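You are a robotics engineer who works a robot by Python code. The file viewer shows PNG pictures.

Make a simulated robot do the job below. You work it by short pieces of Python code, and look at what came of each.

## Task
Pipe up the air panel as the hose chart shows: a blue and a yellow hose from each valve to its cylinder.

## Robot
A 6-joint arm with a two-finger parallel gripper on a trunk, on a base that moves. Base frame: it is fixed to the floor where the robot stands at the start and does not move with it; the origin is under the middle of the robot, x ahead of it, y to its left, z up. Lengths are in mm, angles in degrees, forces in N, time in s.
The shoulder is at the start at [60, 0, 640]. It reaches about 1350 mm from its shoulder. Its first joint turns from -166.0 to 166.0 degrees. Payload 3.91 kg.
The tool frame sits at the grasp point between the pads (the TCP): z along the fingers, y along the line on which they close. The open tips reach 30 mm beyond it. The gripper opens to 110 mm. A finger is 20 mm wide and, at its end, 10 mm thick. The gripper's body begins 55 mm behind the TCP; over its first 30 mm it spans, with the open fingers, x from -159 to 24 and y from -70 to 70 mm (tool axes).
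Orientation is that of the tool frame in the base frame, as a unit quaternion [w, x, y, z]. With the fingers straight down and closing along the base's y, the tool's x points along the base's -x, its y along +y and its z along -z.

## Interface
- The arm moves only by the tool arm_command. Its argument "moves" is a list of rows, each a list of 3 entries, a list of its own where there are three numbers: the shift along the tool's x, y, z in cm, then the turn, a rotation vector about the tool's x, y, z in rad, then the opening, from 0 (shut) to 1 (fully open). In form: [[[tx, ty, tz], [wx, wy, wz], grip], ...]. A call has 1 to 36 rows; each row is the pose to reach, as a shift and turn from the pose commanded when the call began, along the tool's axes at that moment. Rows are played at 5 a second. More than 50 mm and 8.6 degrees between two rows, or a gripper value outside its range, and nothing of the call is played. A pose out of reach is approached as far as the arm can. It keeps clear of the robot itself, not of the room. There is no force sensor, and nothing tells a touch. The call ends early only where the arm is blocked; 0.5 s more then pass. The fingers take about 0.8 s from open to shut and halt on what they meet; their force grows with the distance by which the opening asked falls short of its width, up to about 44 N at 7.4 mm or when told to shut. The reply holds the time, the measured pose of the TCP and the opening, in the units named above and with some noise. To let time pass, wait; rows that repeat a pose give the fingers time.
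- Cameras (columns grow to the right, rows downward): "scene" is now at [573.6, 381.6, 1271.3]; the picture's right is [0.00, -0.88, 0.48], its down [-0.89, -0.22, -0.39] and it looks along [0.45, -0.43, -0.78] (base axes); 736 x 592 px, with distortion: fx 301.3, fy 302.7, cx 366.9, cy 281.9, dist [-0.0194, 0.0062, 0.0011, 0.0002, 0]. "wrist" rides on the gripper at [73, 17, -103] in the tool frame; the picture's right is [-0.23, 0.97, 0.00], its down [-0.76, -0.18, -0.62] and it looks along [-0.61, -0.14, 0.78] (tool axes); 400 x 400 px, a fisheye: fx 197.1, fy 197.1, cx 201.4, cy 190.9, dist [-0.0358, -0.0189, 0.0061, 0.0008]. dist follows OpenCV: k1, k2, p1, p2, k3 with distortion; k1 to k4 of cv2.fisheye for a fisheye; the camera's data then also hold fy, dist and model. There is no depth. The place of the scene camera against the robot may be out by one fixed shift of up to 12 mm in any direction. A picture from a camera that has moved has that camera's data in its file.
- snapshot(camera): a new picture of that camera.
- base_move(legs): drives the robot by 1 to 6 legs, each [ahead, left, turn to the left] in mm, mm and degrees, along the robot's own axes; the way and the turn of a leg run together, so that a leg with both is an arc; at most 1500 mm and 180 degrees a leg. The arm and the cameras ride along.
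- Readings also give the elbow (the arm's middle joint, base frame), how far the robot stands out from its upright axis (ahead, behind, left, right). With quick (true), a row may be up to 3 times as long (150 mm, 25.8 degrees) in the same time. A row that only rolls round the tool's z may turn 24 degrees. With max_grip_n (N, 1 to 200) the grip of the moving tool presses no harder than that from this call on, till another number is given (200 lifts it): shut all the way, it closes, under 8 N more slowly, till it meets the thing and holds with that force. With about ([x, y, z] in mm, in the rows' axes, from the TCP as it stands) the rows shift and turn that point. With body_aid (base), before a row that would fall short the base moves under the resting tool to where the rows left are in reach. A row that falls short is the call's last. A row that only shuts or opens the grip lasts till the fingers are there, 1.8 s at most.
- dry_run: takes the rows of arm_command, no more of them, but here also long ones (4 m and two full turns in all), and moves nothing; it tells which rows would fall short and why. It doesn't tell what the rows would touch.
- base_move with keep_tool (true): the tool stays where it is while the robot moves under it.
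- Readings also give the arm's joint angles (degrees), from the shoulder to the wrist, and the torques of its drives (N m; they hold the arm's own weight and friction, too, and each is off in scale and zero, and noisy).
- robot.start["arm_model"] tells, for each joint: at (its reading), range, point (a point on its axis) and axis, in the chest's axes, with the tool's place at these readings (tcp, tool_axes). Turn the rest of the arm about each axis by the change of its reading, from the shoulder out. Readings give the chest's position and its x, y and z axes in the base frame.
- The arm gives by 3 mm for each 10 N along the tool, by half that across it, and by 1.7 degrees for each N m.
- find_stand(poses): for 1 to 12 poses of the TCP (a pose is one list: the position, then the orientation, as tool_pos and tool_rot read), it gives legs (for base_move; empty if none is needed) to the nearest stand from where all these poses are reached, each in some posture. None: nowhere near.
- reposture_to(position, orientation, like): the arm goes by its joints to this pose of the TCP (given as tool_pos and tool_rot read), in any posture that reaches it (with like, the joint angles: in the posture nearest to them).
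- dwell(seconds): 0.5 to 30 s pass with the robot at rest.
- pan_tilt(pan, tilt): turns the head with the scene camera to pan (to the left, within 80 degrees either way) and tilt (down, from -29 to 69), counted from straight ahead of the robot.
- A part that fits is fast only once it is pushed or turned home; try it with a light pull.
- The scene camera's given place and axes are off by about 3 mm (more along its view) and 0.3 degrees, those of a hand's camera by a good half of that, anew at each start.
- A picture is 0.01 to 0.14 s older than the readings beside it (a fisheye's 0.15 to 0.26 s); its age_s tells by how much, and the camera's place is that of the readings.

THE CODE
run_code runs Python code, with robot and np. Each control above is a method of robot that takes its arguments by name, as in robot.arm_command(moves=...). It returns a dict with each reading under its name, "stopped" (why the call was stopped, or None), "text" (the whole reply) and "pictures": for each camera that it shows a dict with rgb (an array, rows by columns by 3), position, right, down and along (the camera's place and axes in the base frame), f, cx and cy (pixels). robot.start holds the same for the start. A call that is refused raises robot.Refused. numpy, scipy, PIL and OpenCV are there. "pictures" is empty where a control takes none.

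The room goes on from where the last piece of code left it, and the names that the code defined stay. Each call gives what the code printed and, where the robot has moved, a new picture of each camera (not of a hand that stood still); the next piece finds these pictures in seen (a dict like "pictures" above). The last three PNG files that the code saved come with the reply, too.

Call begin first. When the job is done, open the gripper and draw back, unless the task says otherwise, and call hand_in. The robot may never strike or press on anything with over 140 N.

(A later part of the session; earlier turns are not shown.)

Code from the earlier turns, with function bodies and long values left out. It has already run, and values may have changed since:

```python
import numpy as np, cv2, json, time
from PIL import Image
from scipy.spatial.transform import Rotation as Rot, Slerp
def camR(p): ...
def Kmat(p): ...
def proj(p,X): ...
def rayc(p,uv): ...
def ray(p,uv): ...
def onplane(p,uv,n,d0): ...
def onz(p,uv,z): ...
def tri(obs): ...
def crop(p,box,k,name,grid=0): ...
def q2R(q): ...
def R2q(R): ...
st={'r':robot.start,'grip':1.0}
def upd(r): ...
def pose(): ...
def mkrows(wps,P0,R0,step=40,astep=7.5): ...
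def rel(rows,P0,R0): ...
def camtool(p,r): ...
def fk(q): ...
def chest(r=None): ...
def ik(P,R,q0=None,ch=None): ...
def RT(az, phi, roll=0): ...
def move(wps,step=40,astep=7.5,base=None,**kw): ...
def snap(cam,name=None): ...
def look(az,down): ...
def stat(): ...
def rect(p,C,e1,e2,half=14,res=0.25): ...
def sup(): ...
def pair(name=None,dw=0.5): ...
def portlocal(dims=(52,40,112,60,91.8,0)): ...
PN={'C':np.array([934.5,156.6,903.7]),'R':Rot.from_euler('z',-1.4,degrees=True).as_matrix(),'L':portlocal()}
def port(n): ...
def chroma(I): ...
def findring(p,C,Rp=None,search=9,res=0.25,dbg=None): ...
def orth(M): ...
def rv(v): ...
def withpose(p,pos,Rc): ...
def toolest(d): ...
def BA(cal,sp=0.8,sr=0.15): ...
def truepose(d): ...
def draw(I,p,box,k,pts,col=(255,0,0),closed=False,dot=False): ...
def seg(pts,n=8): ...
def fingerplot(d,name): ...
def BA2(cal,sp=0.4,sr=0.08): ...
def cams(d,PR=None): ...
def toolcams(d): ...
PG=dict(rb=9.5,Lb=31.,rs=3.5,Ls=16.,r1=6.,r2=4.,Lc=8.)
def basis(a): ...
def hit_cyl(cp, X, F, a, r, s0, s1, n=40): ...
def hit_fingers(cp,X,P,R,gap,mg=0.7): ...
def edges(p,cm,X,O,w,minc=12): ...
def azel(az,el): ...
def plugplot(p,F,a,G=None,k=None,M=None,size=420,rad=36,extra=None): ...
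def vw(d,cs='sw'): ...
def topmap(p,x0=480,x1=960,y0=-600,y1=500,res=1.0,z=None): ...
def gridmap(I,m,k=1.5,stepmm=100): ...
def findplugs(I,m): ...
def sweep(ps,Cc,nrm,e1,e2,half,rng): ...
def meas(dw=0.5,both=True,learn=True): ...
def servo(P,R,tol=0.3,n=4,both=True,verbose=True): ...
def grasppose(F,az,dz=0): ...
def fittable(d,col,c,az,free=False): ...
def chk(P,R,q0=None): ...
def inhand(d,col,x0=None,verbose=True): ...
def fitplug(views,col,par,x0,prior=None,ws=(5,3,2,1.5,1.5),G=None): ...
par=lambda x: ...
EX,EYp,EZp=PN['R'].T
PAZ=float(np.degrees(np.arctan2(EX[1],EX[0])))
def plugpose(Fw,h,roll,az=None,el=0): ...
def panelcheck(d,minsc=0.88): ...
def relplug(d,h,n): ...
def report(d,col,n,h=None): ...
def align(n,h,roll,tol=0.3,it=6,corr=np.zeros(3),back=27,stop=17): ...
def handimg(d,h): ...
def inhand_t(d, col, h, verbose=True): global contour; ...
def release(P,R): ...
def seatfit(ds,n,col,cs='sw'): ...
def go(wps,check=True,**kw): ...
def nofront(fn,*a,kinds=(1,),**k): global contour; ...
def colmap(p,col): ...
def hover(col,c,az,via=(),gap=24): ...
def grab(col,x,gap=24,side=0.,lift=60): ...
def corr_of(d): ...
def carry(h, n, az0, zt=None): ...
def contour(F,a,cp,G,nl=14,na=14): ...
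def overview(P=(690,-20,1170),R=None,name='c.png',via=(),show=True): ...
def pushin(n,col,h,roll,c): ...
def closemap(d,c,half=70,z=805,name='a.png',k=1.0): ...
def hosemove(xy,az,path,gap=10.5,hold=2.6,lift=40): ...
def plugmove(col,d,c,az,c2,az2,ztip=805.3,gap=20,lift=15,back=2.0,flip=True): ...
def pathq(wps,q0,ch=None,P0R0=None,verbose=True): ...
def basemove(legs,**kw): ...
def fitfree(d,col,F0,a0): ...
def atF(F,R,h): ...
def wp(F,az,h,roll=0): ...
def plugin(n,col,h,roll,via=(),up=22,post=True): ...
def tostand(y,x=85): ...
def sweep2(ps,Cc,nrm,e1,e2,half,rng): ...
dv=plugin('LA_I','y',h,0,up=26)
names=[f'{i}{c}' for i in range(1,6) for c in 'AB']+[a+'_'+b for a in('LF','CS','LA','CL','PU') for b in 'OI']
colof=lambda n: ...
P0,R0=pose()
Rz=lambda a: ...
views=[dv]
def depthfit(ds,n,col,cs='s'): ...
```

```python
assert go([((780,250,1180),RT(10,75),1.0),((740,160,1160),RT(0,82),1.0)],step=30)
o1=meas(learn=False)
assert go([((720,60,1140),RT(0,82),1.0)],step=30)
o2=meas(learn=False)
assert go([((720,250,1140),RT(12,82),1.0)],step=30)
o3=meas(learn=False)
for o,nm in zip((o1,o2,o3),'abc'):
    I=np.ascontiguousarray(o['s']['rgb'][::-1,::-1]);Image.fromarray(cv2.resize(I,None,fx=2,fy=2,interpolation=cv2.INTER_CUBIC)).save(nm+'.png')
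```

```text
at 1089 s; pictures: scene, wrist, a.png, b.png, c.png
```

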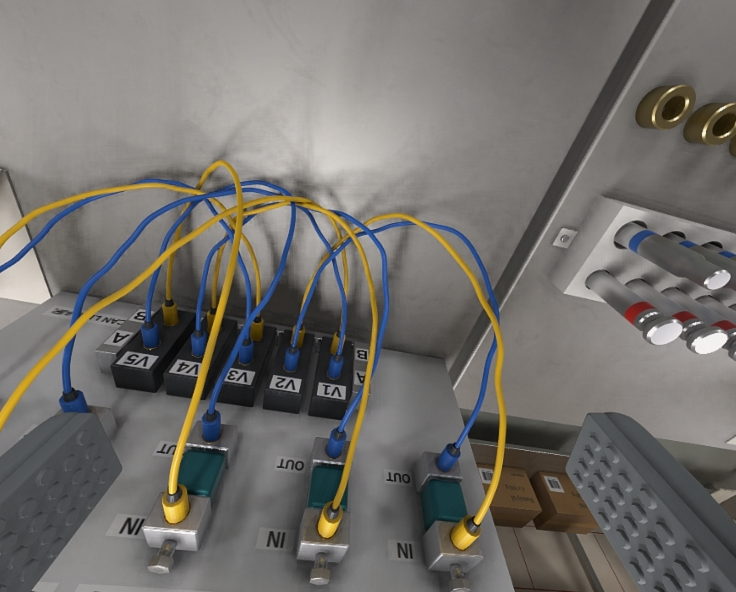

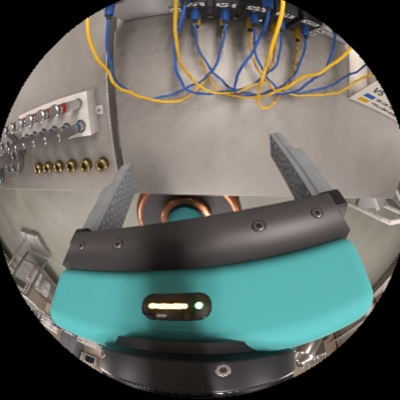

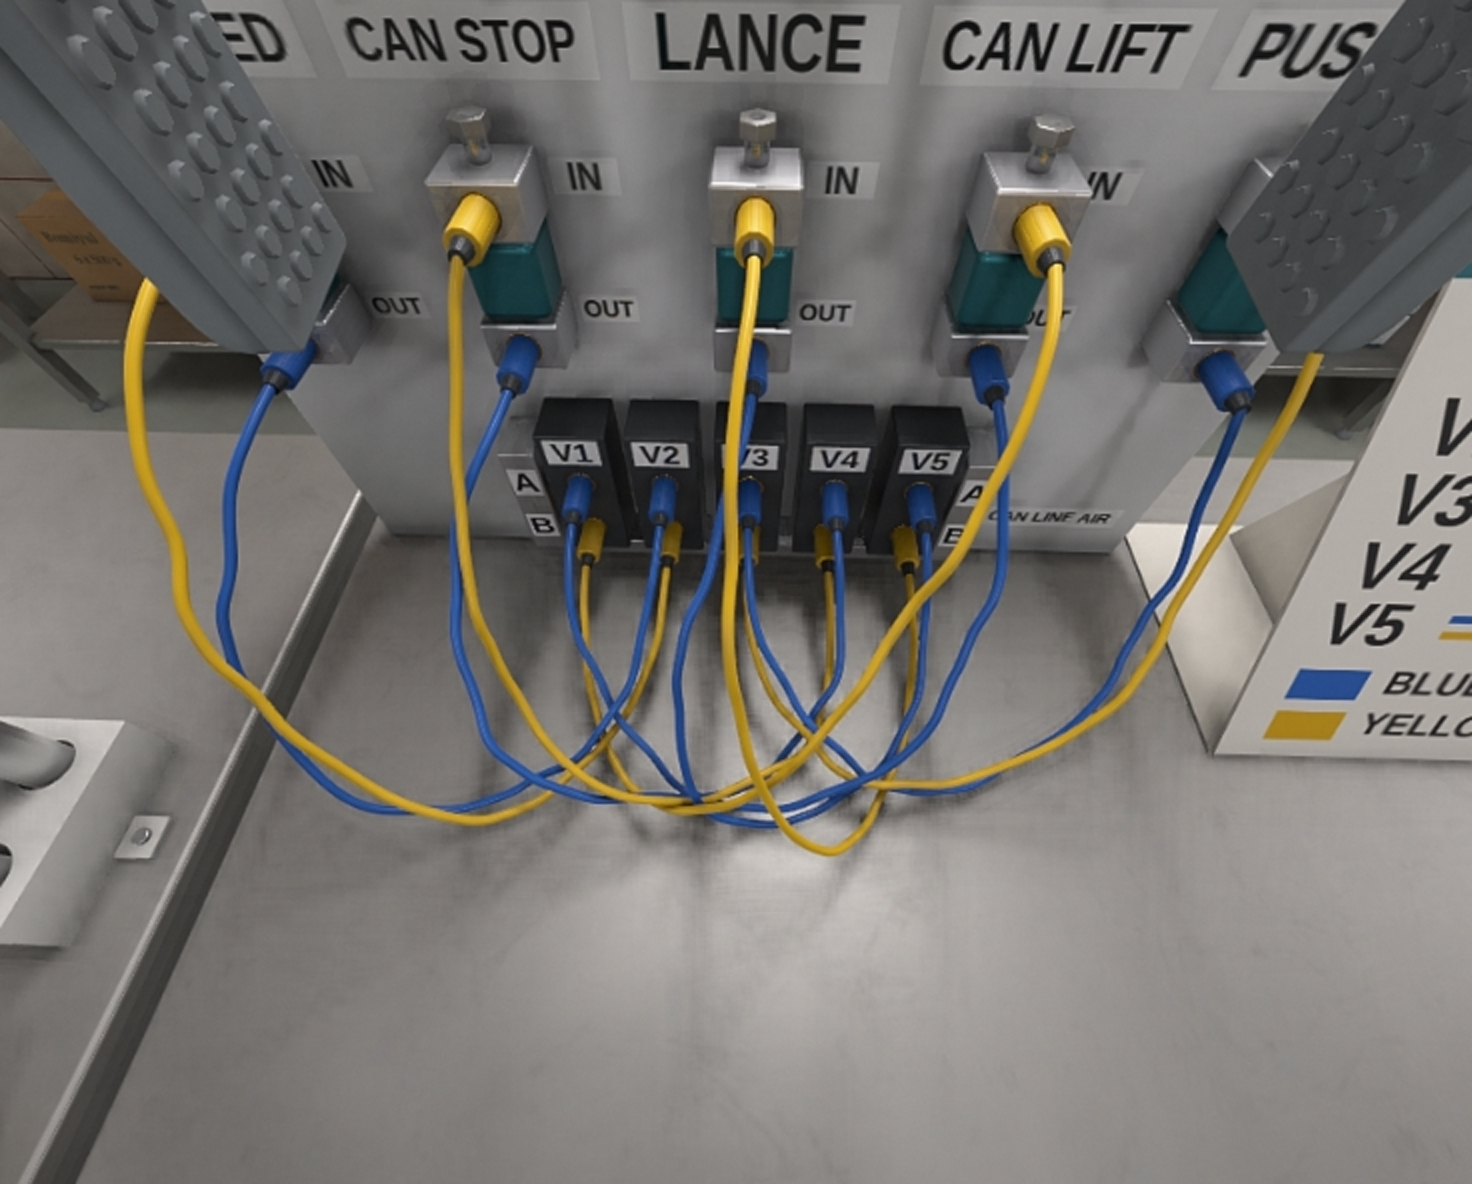

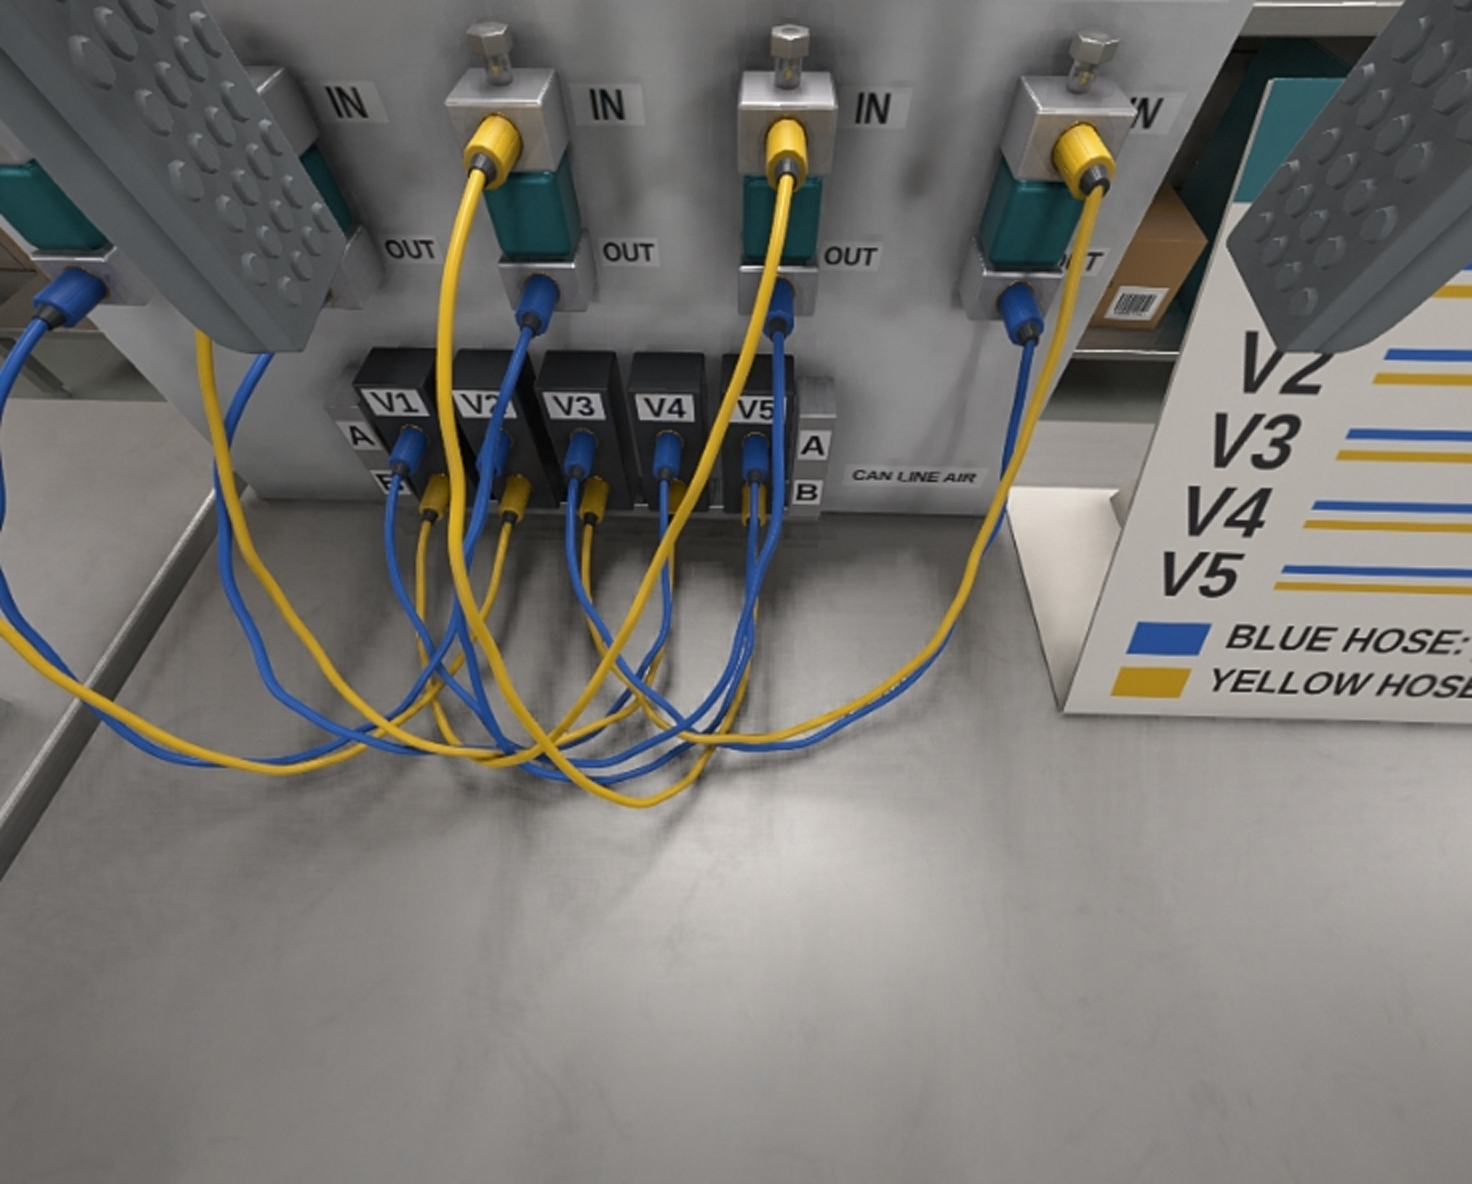

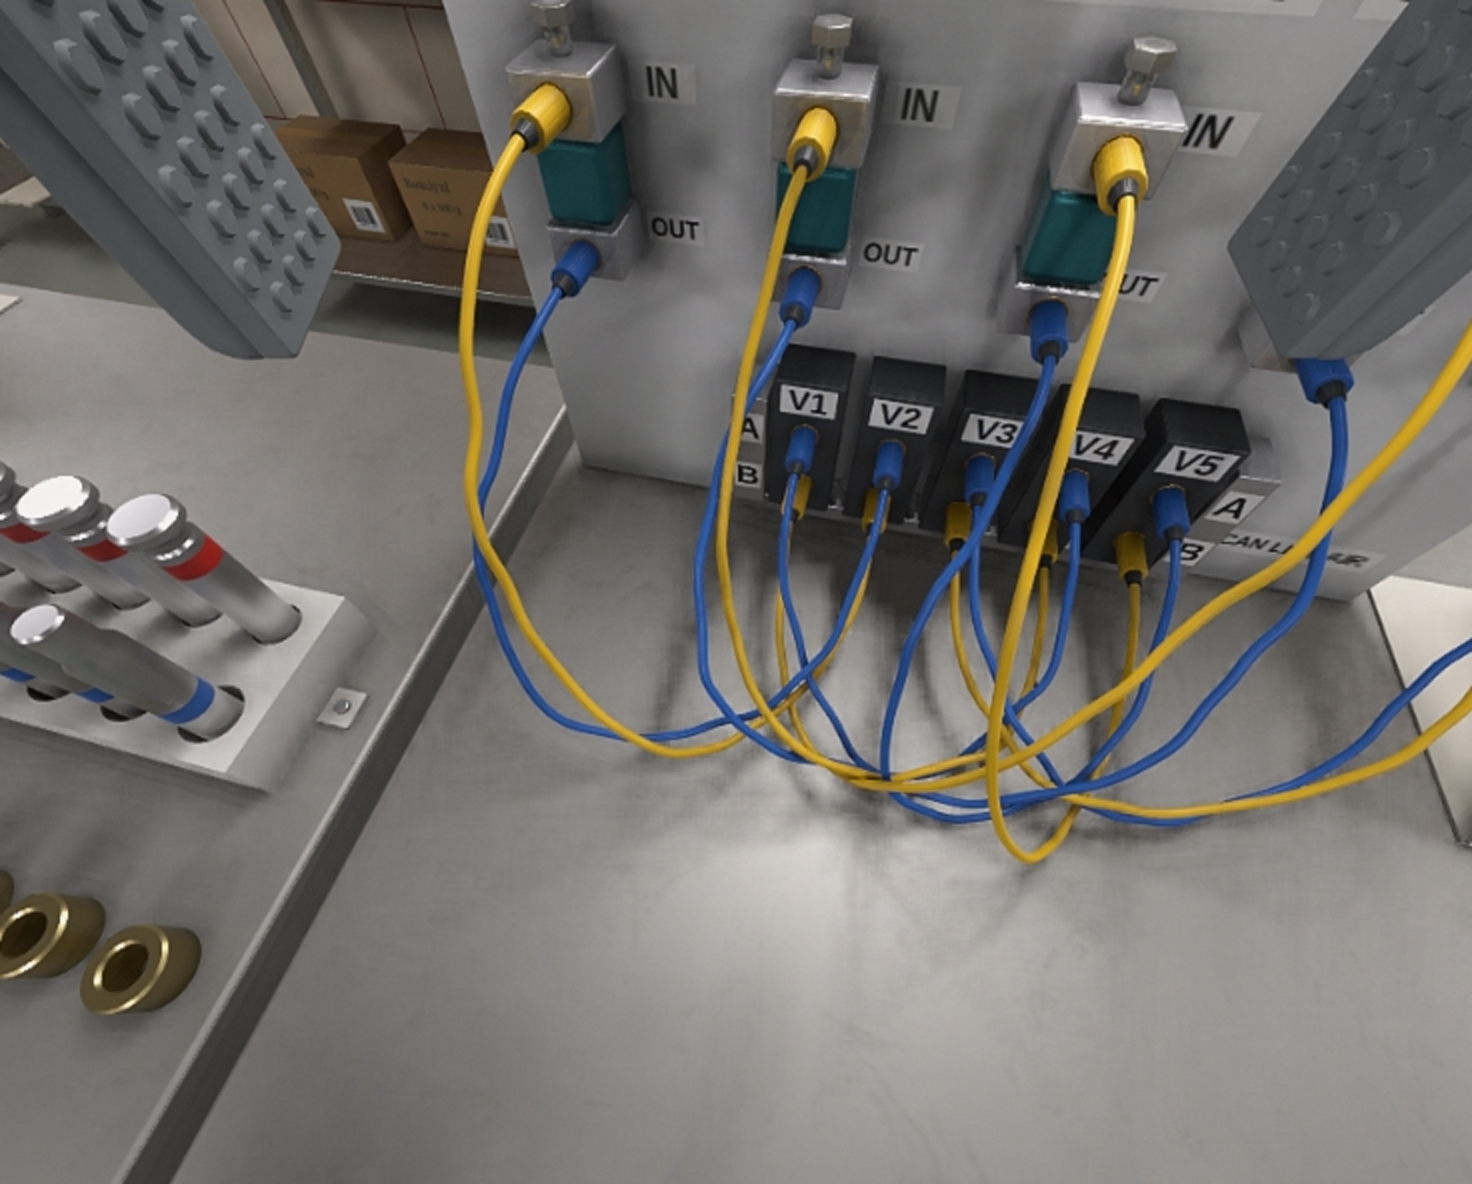

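```python
assert go([((690,0,1170),RT(-10,75),1.0),((660,-220,1120),RT(-10,65),1.0)],step=30)
oc=meas(learn=False)
I=np.ascontiguousarray(oc['s']['rgb'][::-1,::-1]);Image.fromarray(cv2.resize(I,None,fx=1.5,fy=1.5,interpolation=cv2.INTER_CUBIC)).save('a.png')
upd(robot.dwell(seconds=15))
assert go([((690,0,1170),RT(-10,75),1.0),((780,160,1170),R0,1.0),(P0+[0,0,8],R0,1.0)],step=30)
v2=meas(learn=False)
for n in names:
    o=[]
    for v in (dv,v2):
        x,rs=nofront(depthfit,[v],n,colof(n));o.append(f'{x[0]:5.1f} ({rs[0][0]})')
    print(n,' '.join(o))
```

```text
1A  -0.5 (54)  -0.7 (56)
1B  -0.7 (54)  -0.7 (54)
2A  -0.6 (56)  -0.6 (56)
2B  -0.7 (40)  -0.8 (40)
3A  -0.6 (29)  -0.6 (29)
3B  -1.2 (18)  -0.7 (22)
4A  -0.6 (56)  -0.6 (56)
4B  -0.9 (52)  -0.9 (51)
5A  -0.7 (56)  -0.8 (56)
5B  -0.7 (52)  -0.9 (54)
LF_O   0.1 (56)   0.0 (56)
LF_I   0.0 (0)   0.0 (0)
CS_O  -0.2 (56)  -0.2 (56)
CS_I   0.5 (54)   0.3 (54)
LA_O  -0.4 (37)  -0.5 (35)
LA_I   0.9 (72)   0.7 (72)
CL_O  -0.3 (56)  -0.5 (56)
CL_I  -0.0 (55)  -0.1 (55)
PU_O  -0.3 (55)  -0.4 (54)
PU_I   0.0 (0)   0.0 (0)
at 1113 s; pictures: scene, wrist, a.png
```

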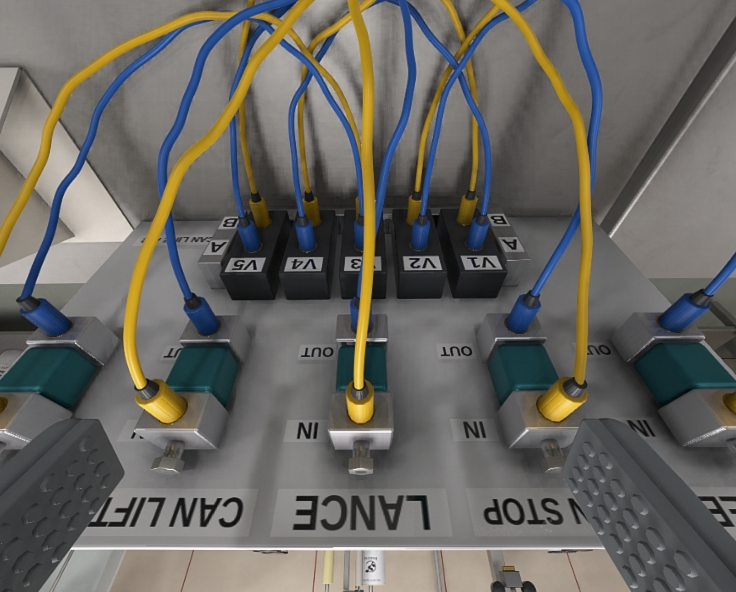

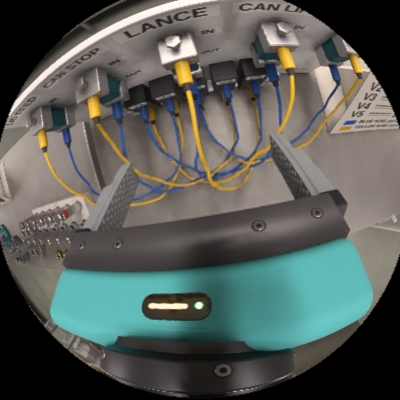

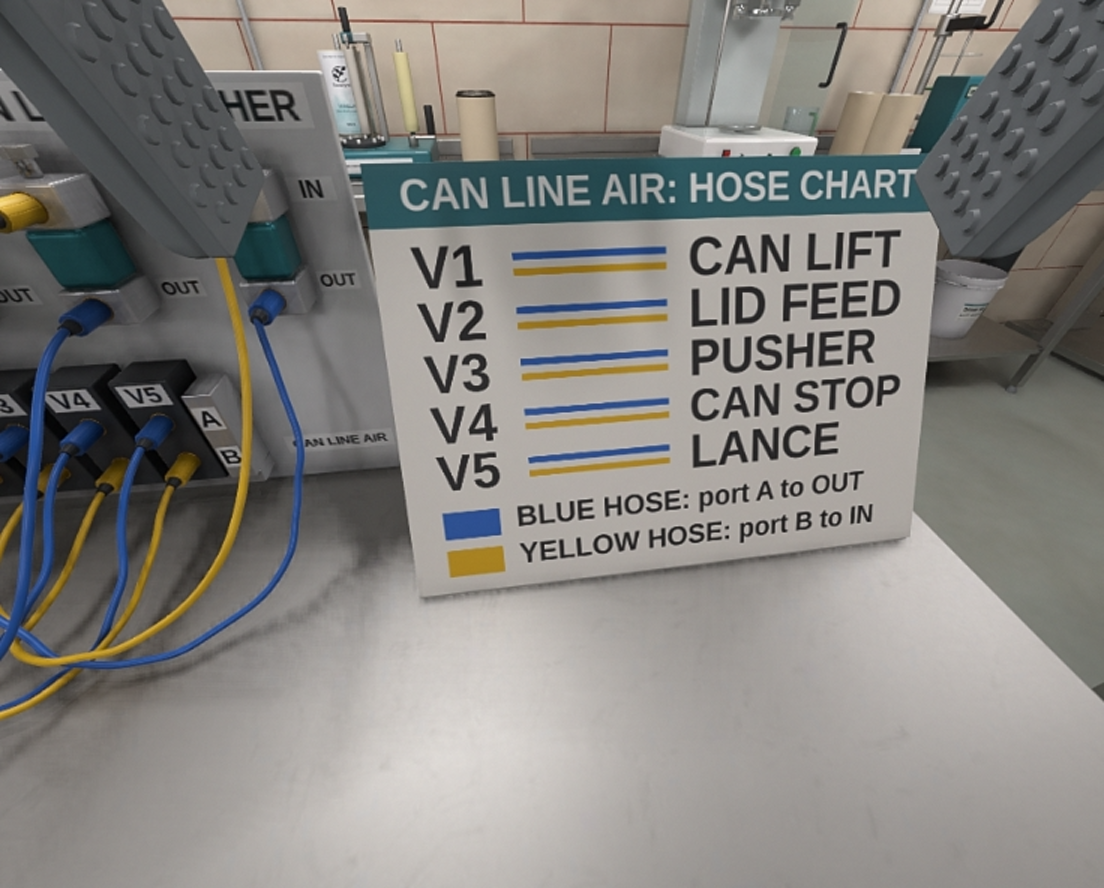

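```python
assert go([((760,160,1170),RT(0,78),1.0),((650,150,1120),RT(0,85),1.0),((640,130,1030),RT(0,85),1.0)],step=30)
o4=meas(learn=False)
assert go([((640,40,1030),RT(22,85),1.0)],step=30)
o5=meas(learn=False)
for o,nm in zip((o4,o5),'ab'):
    I=np.ascontiguousarray(o['s']['rgb'][::-1,::-1][40:440,110:630]);Image.fromarray(cv2.resize(I,None,fx=3,fy=3,interpolation=cv2.INTER_CUBIC)).save(nm+'.png')
assert go([((620,130,1120),RT(10,78),1.0),((600,170,1160),RT(5,68),1.0)],step=30)
print(pose()[0],st['r']['finger_gap'])
```

```text
[ 600.1  171.3 1161.2] 110.1
at 1120 s; pictures: scene, wrist, a.png, b.png
```

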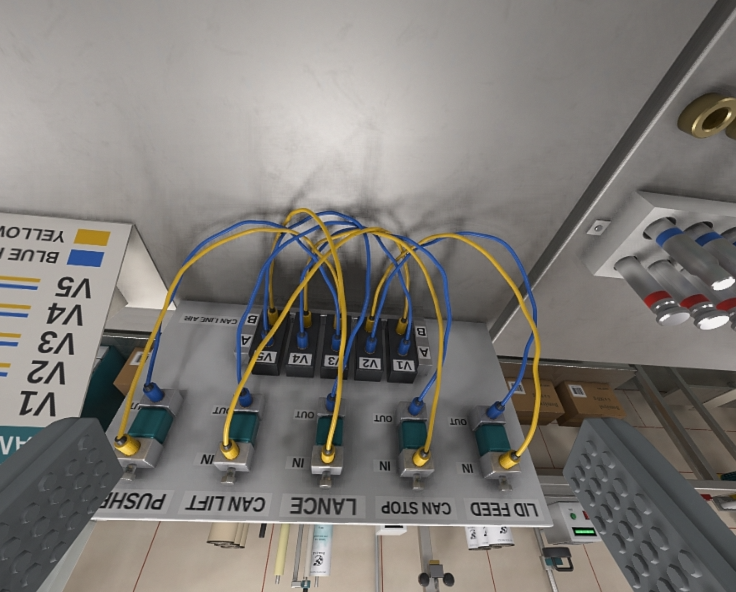

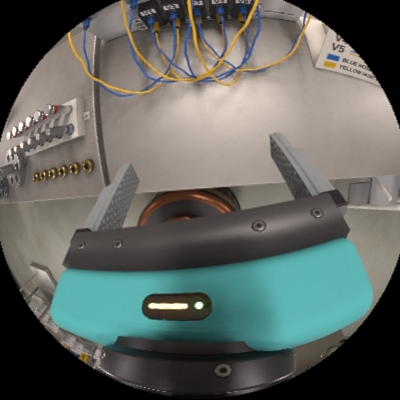

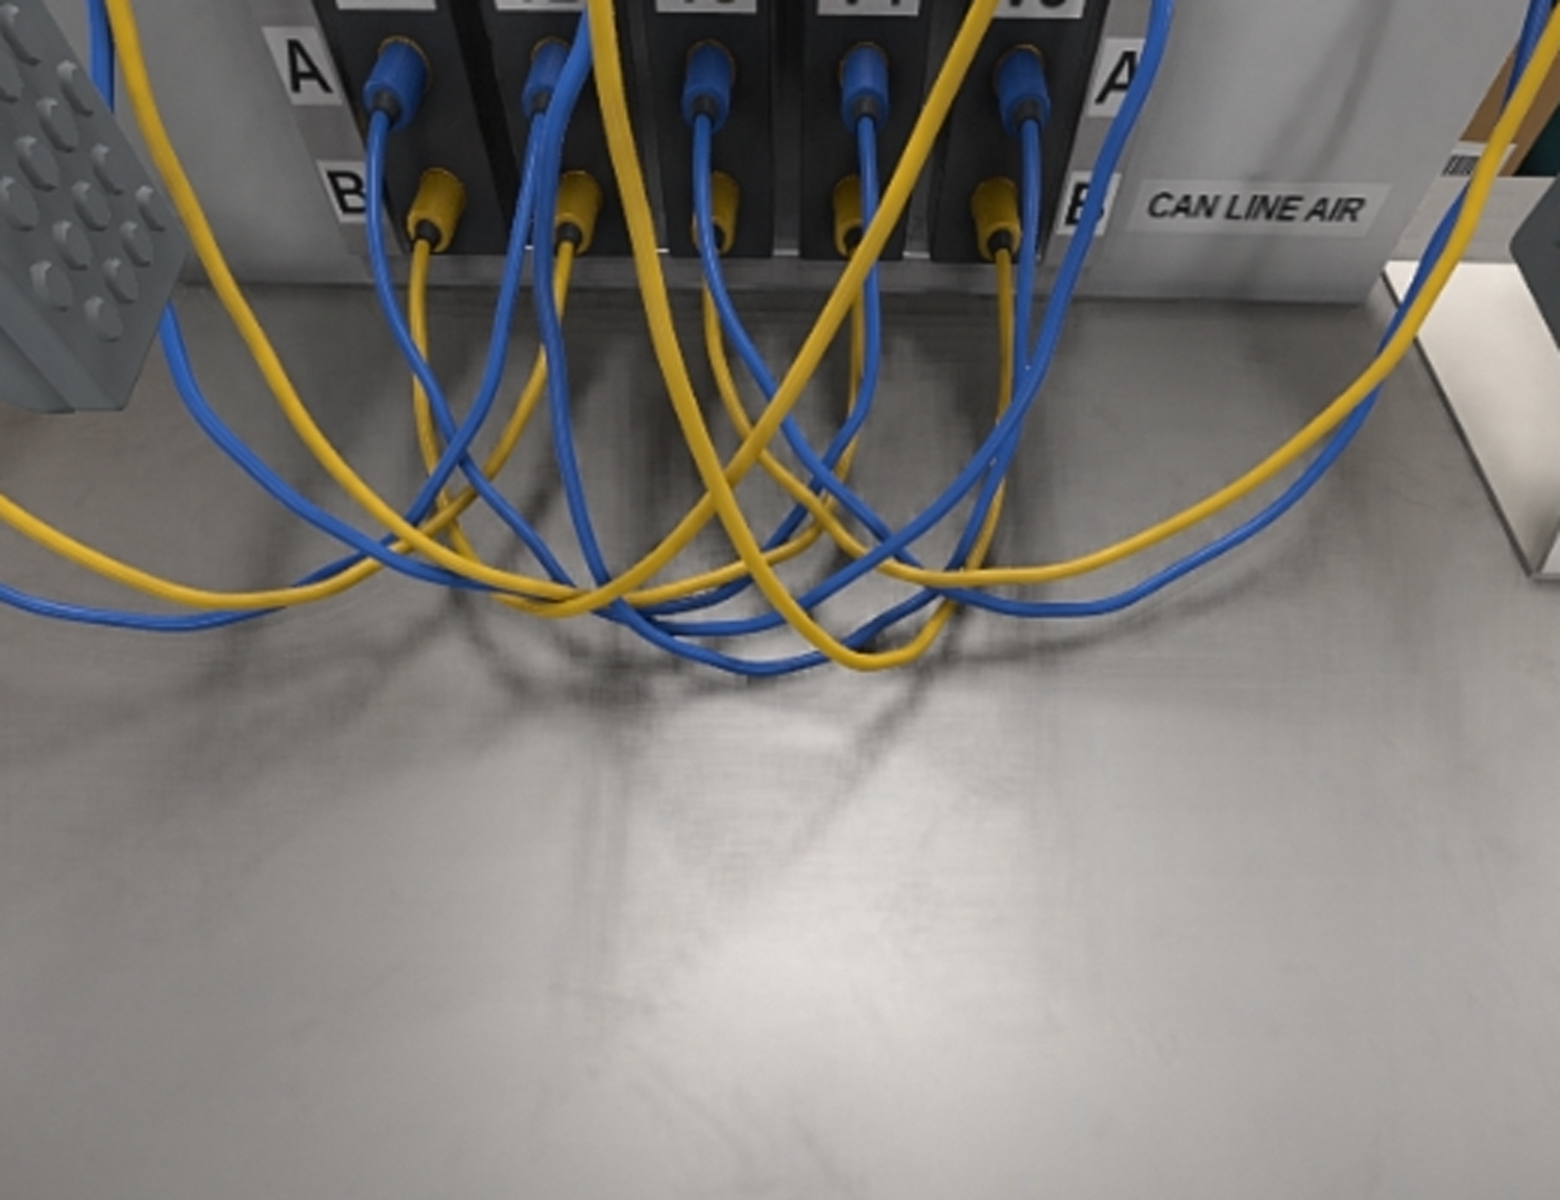

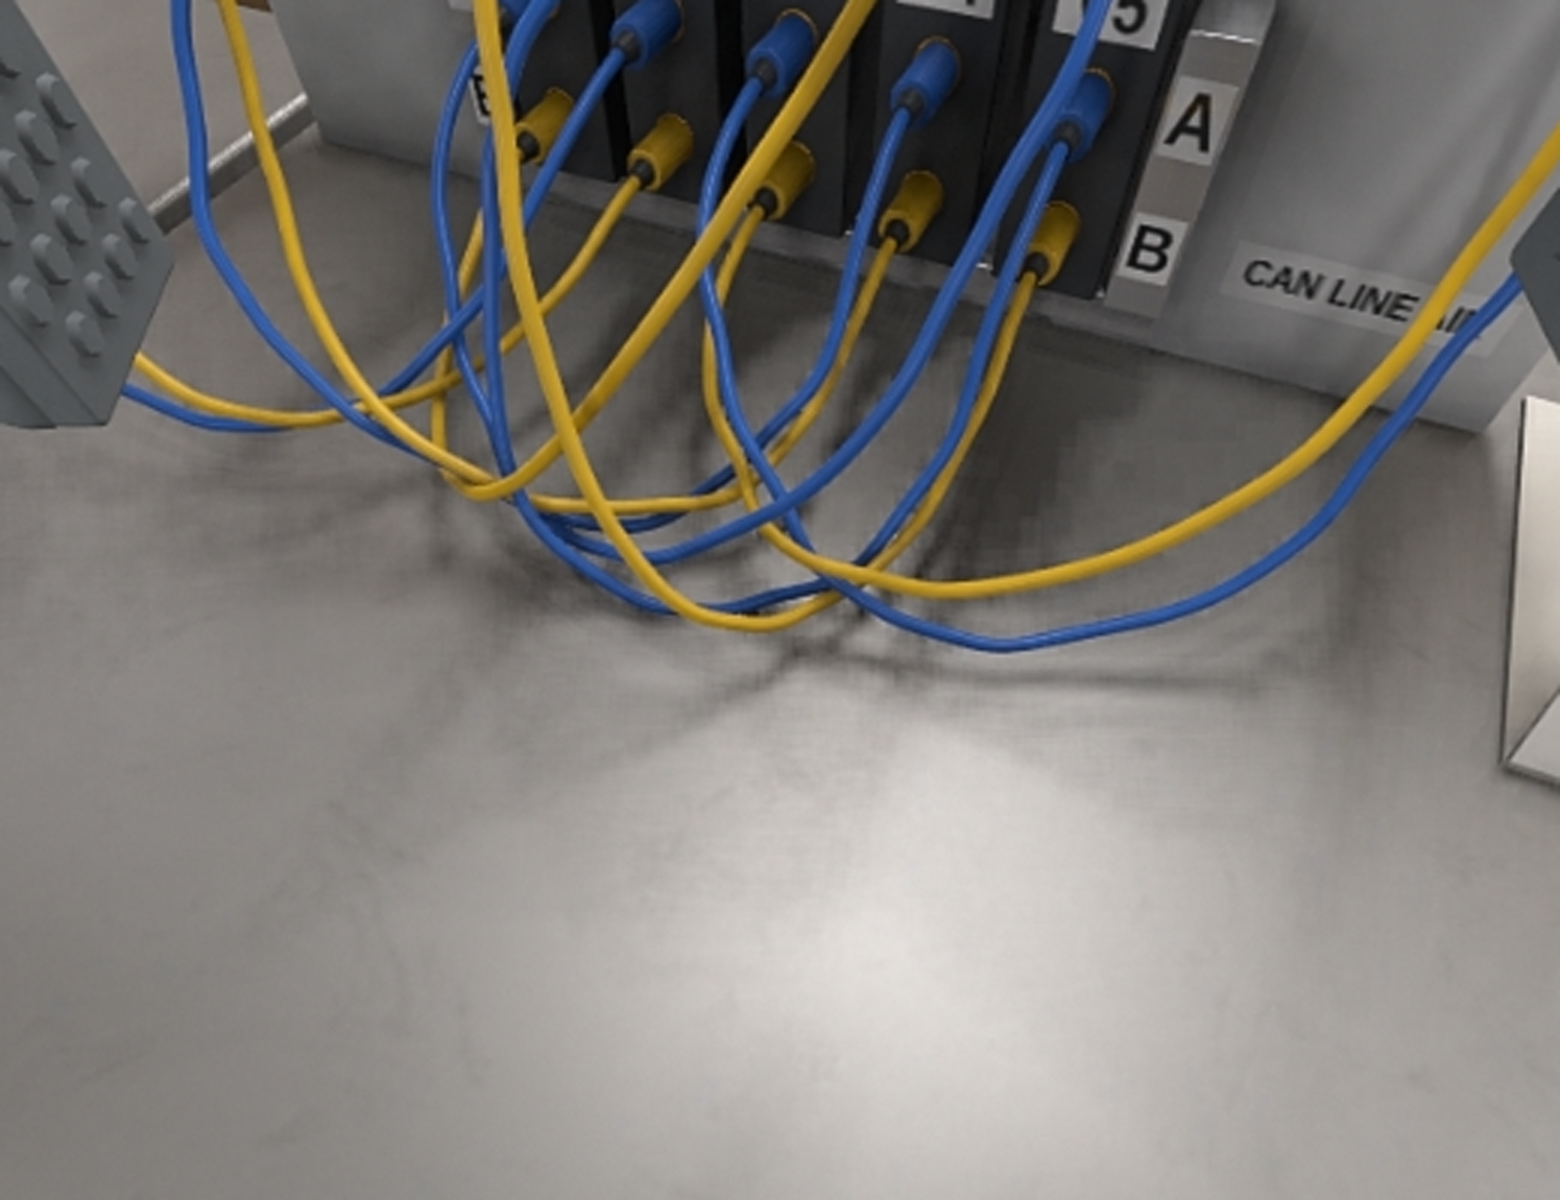

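Request:
hand_in()

```text
Handed in.
```

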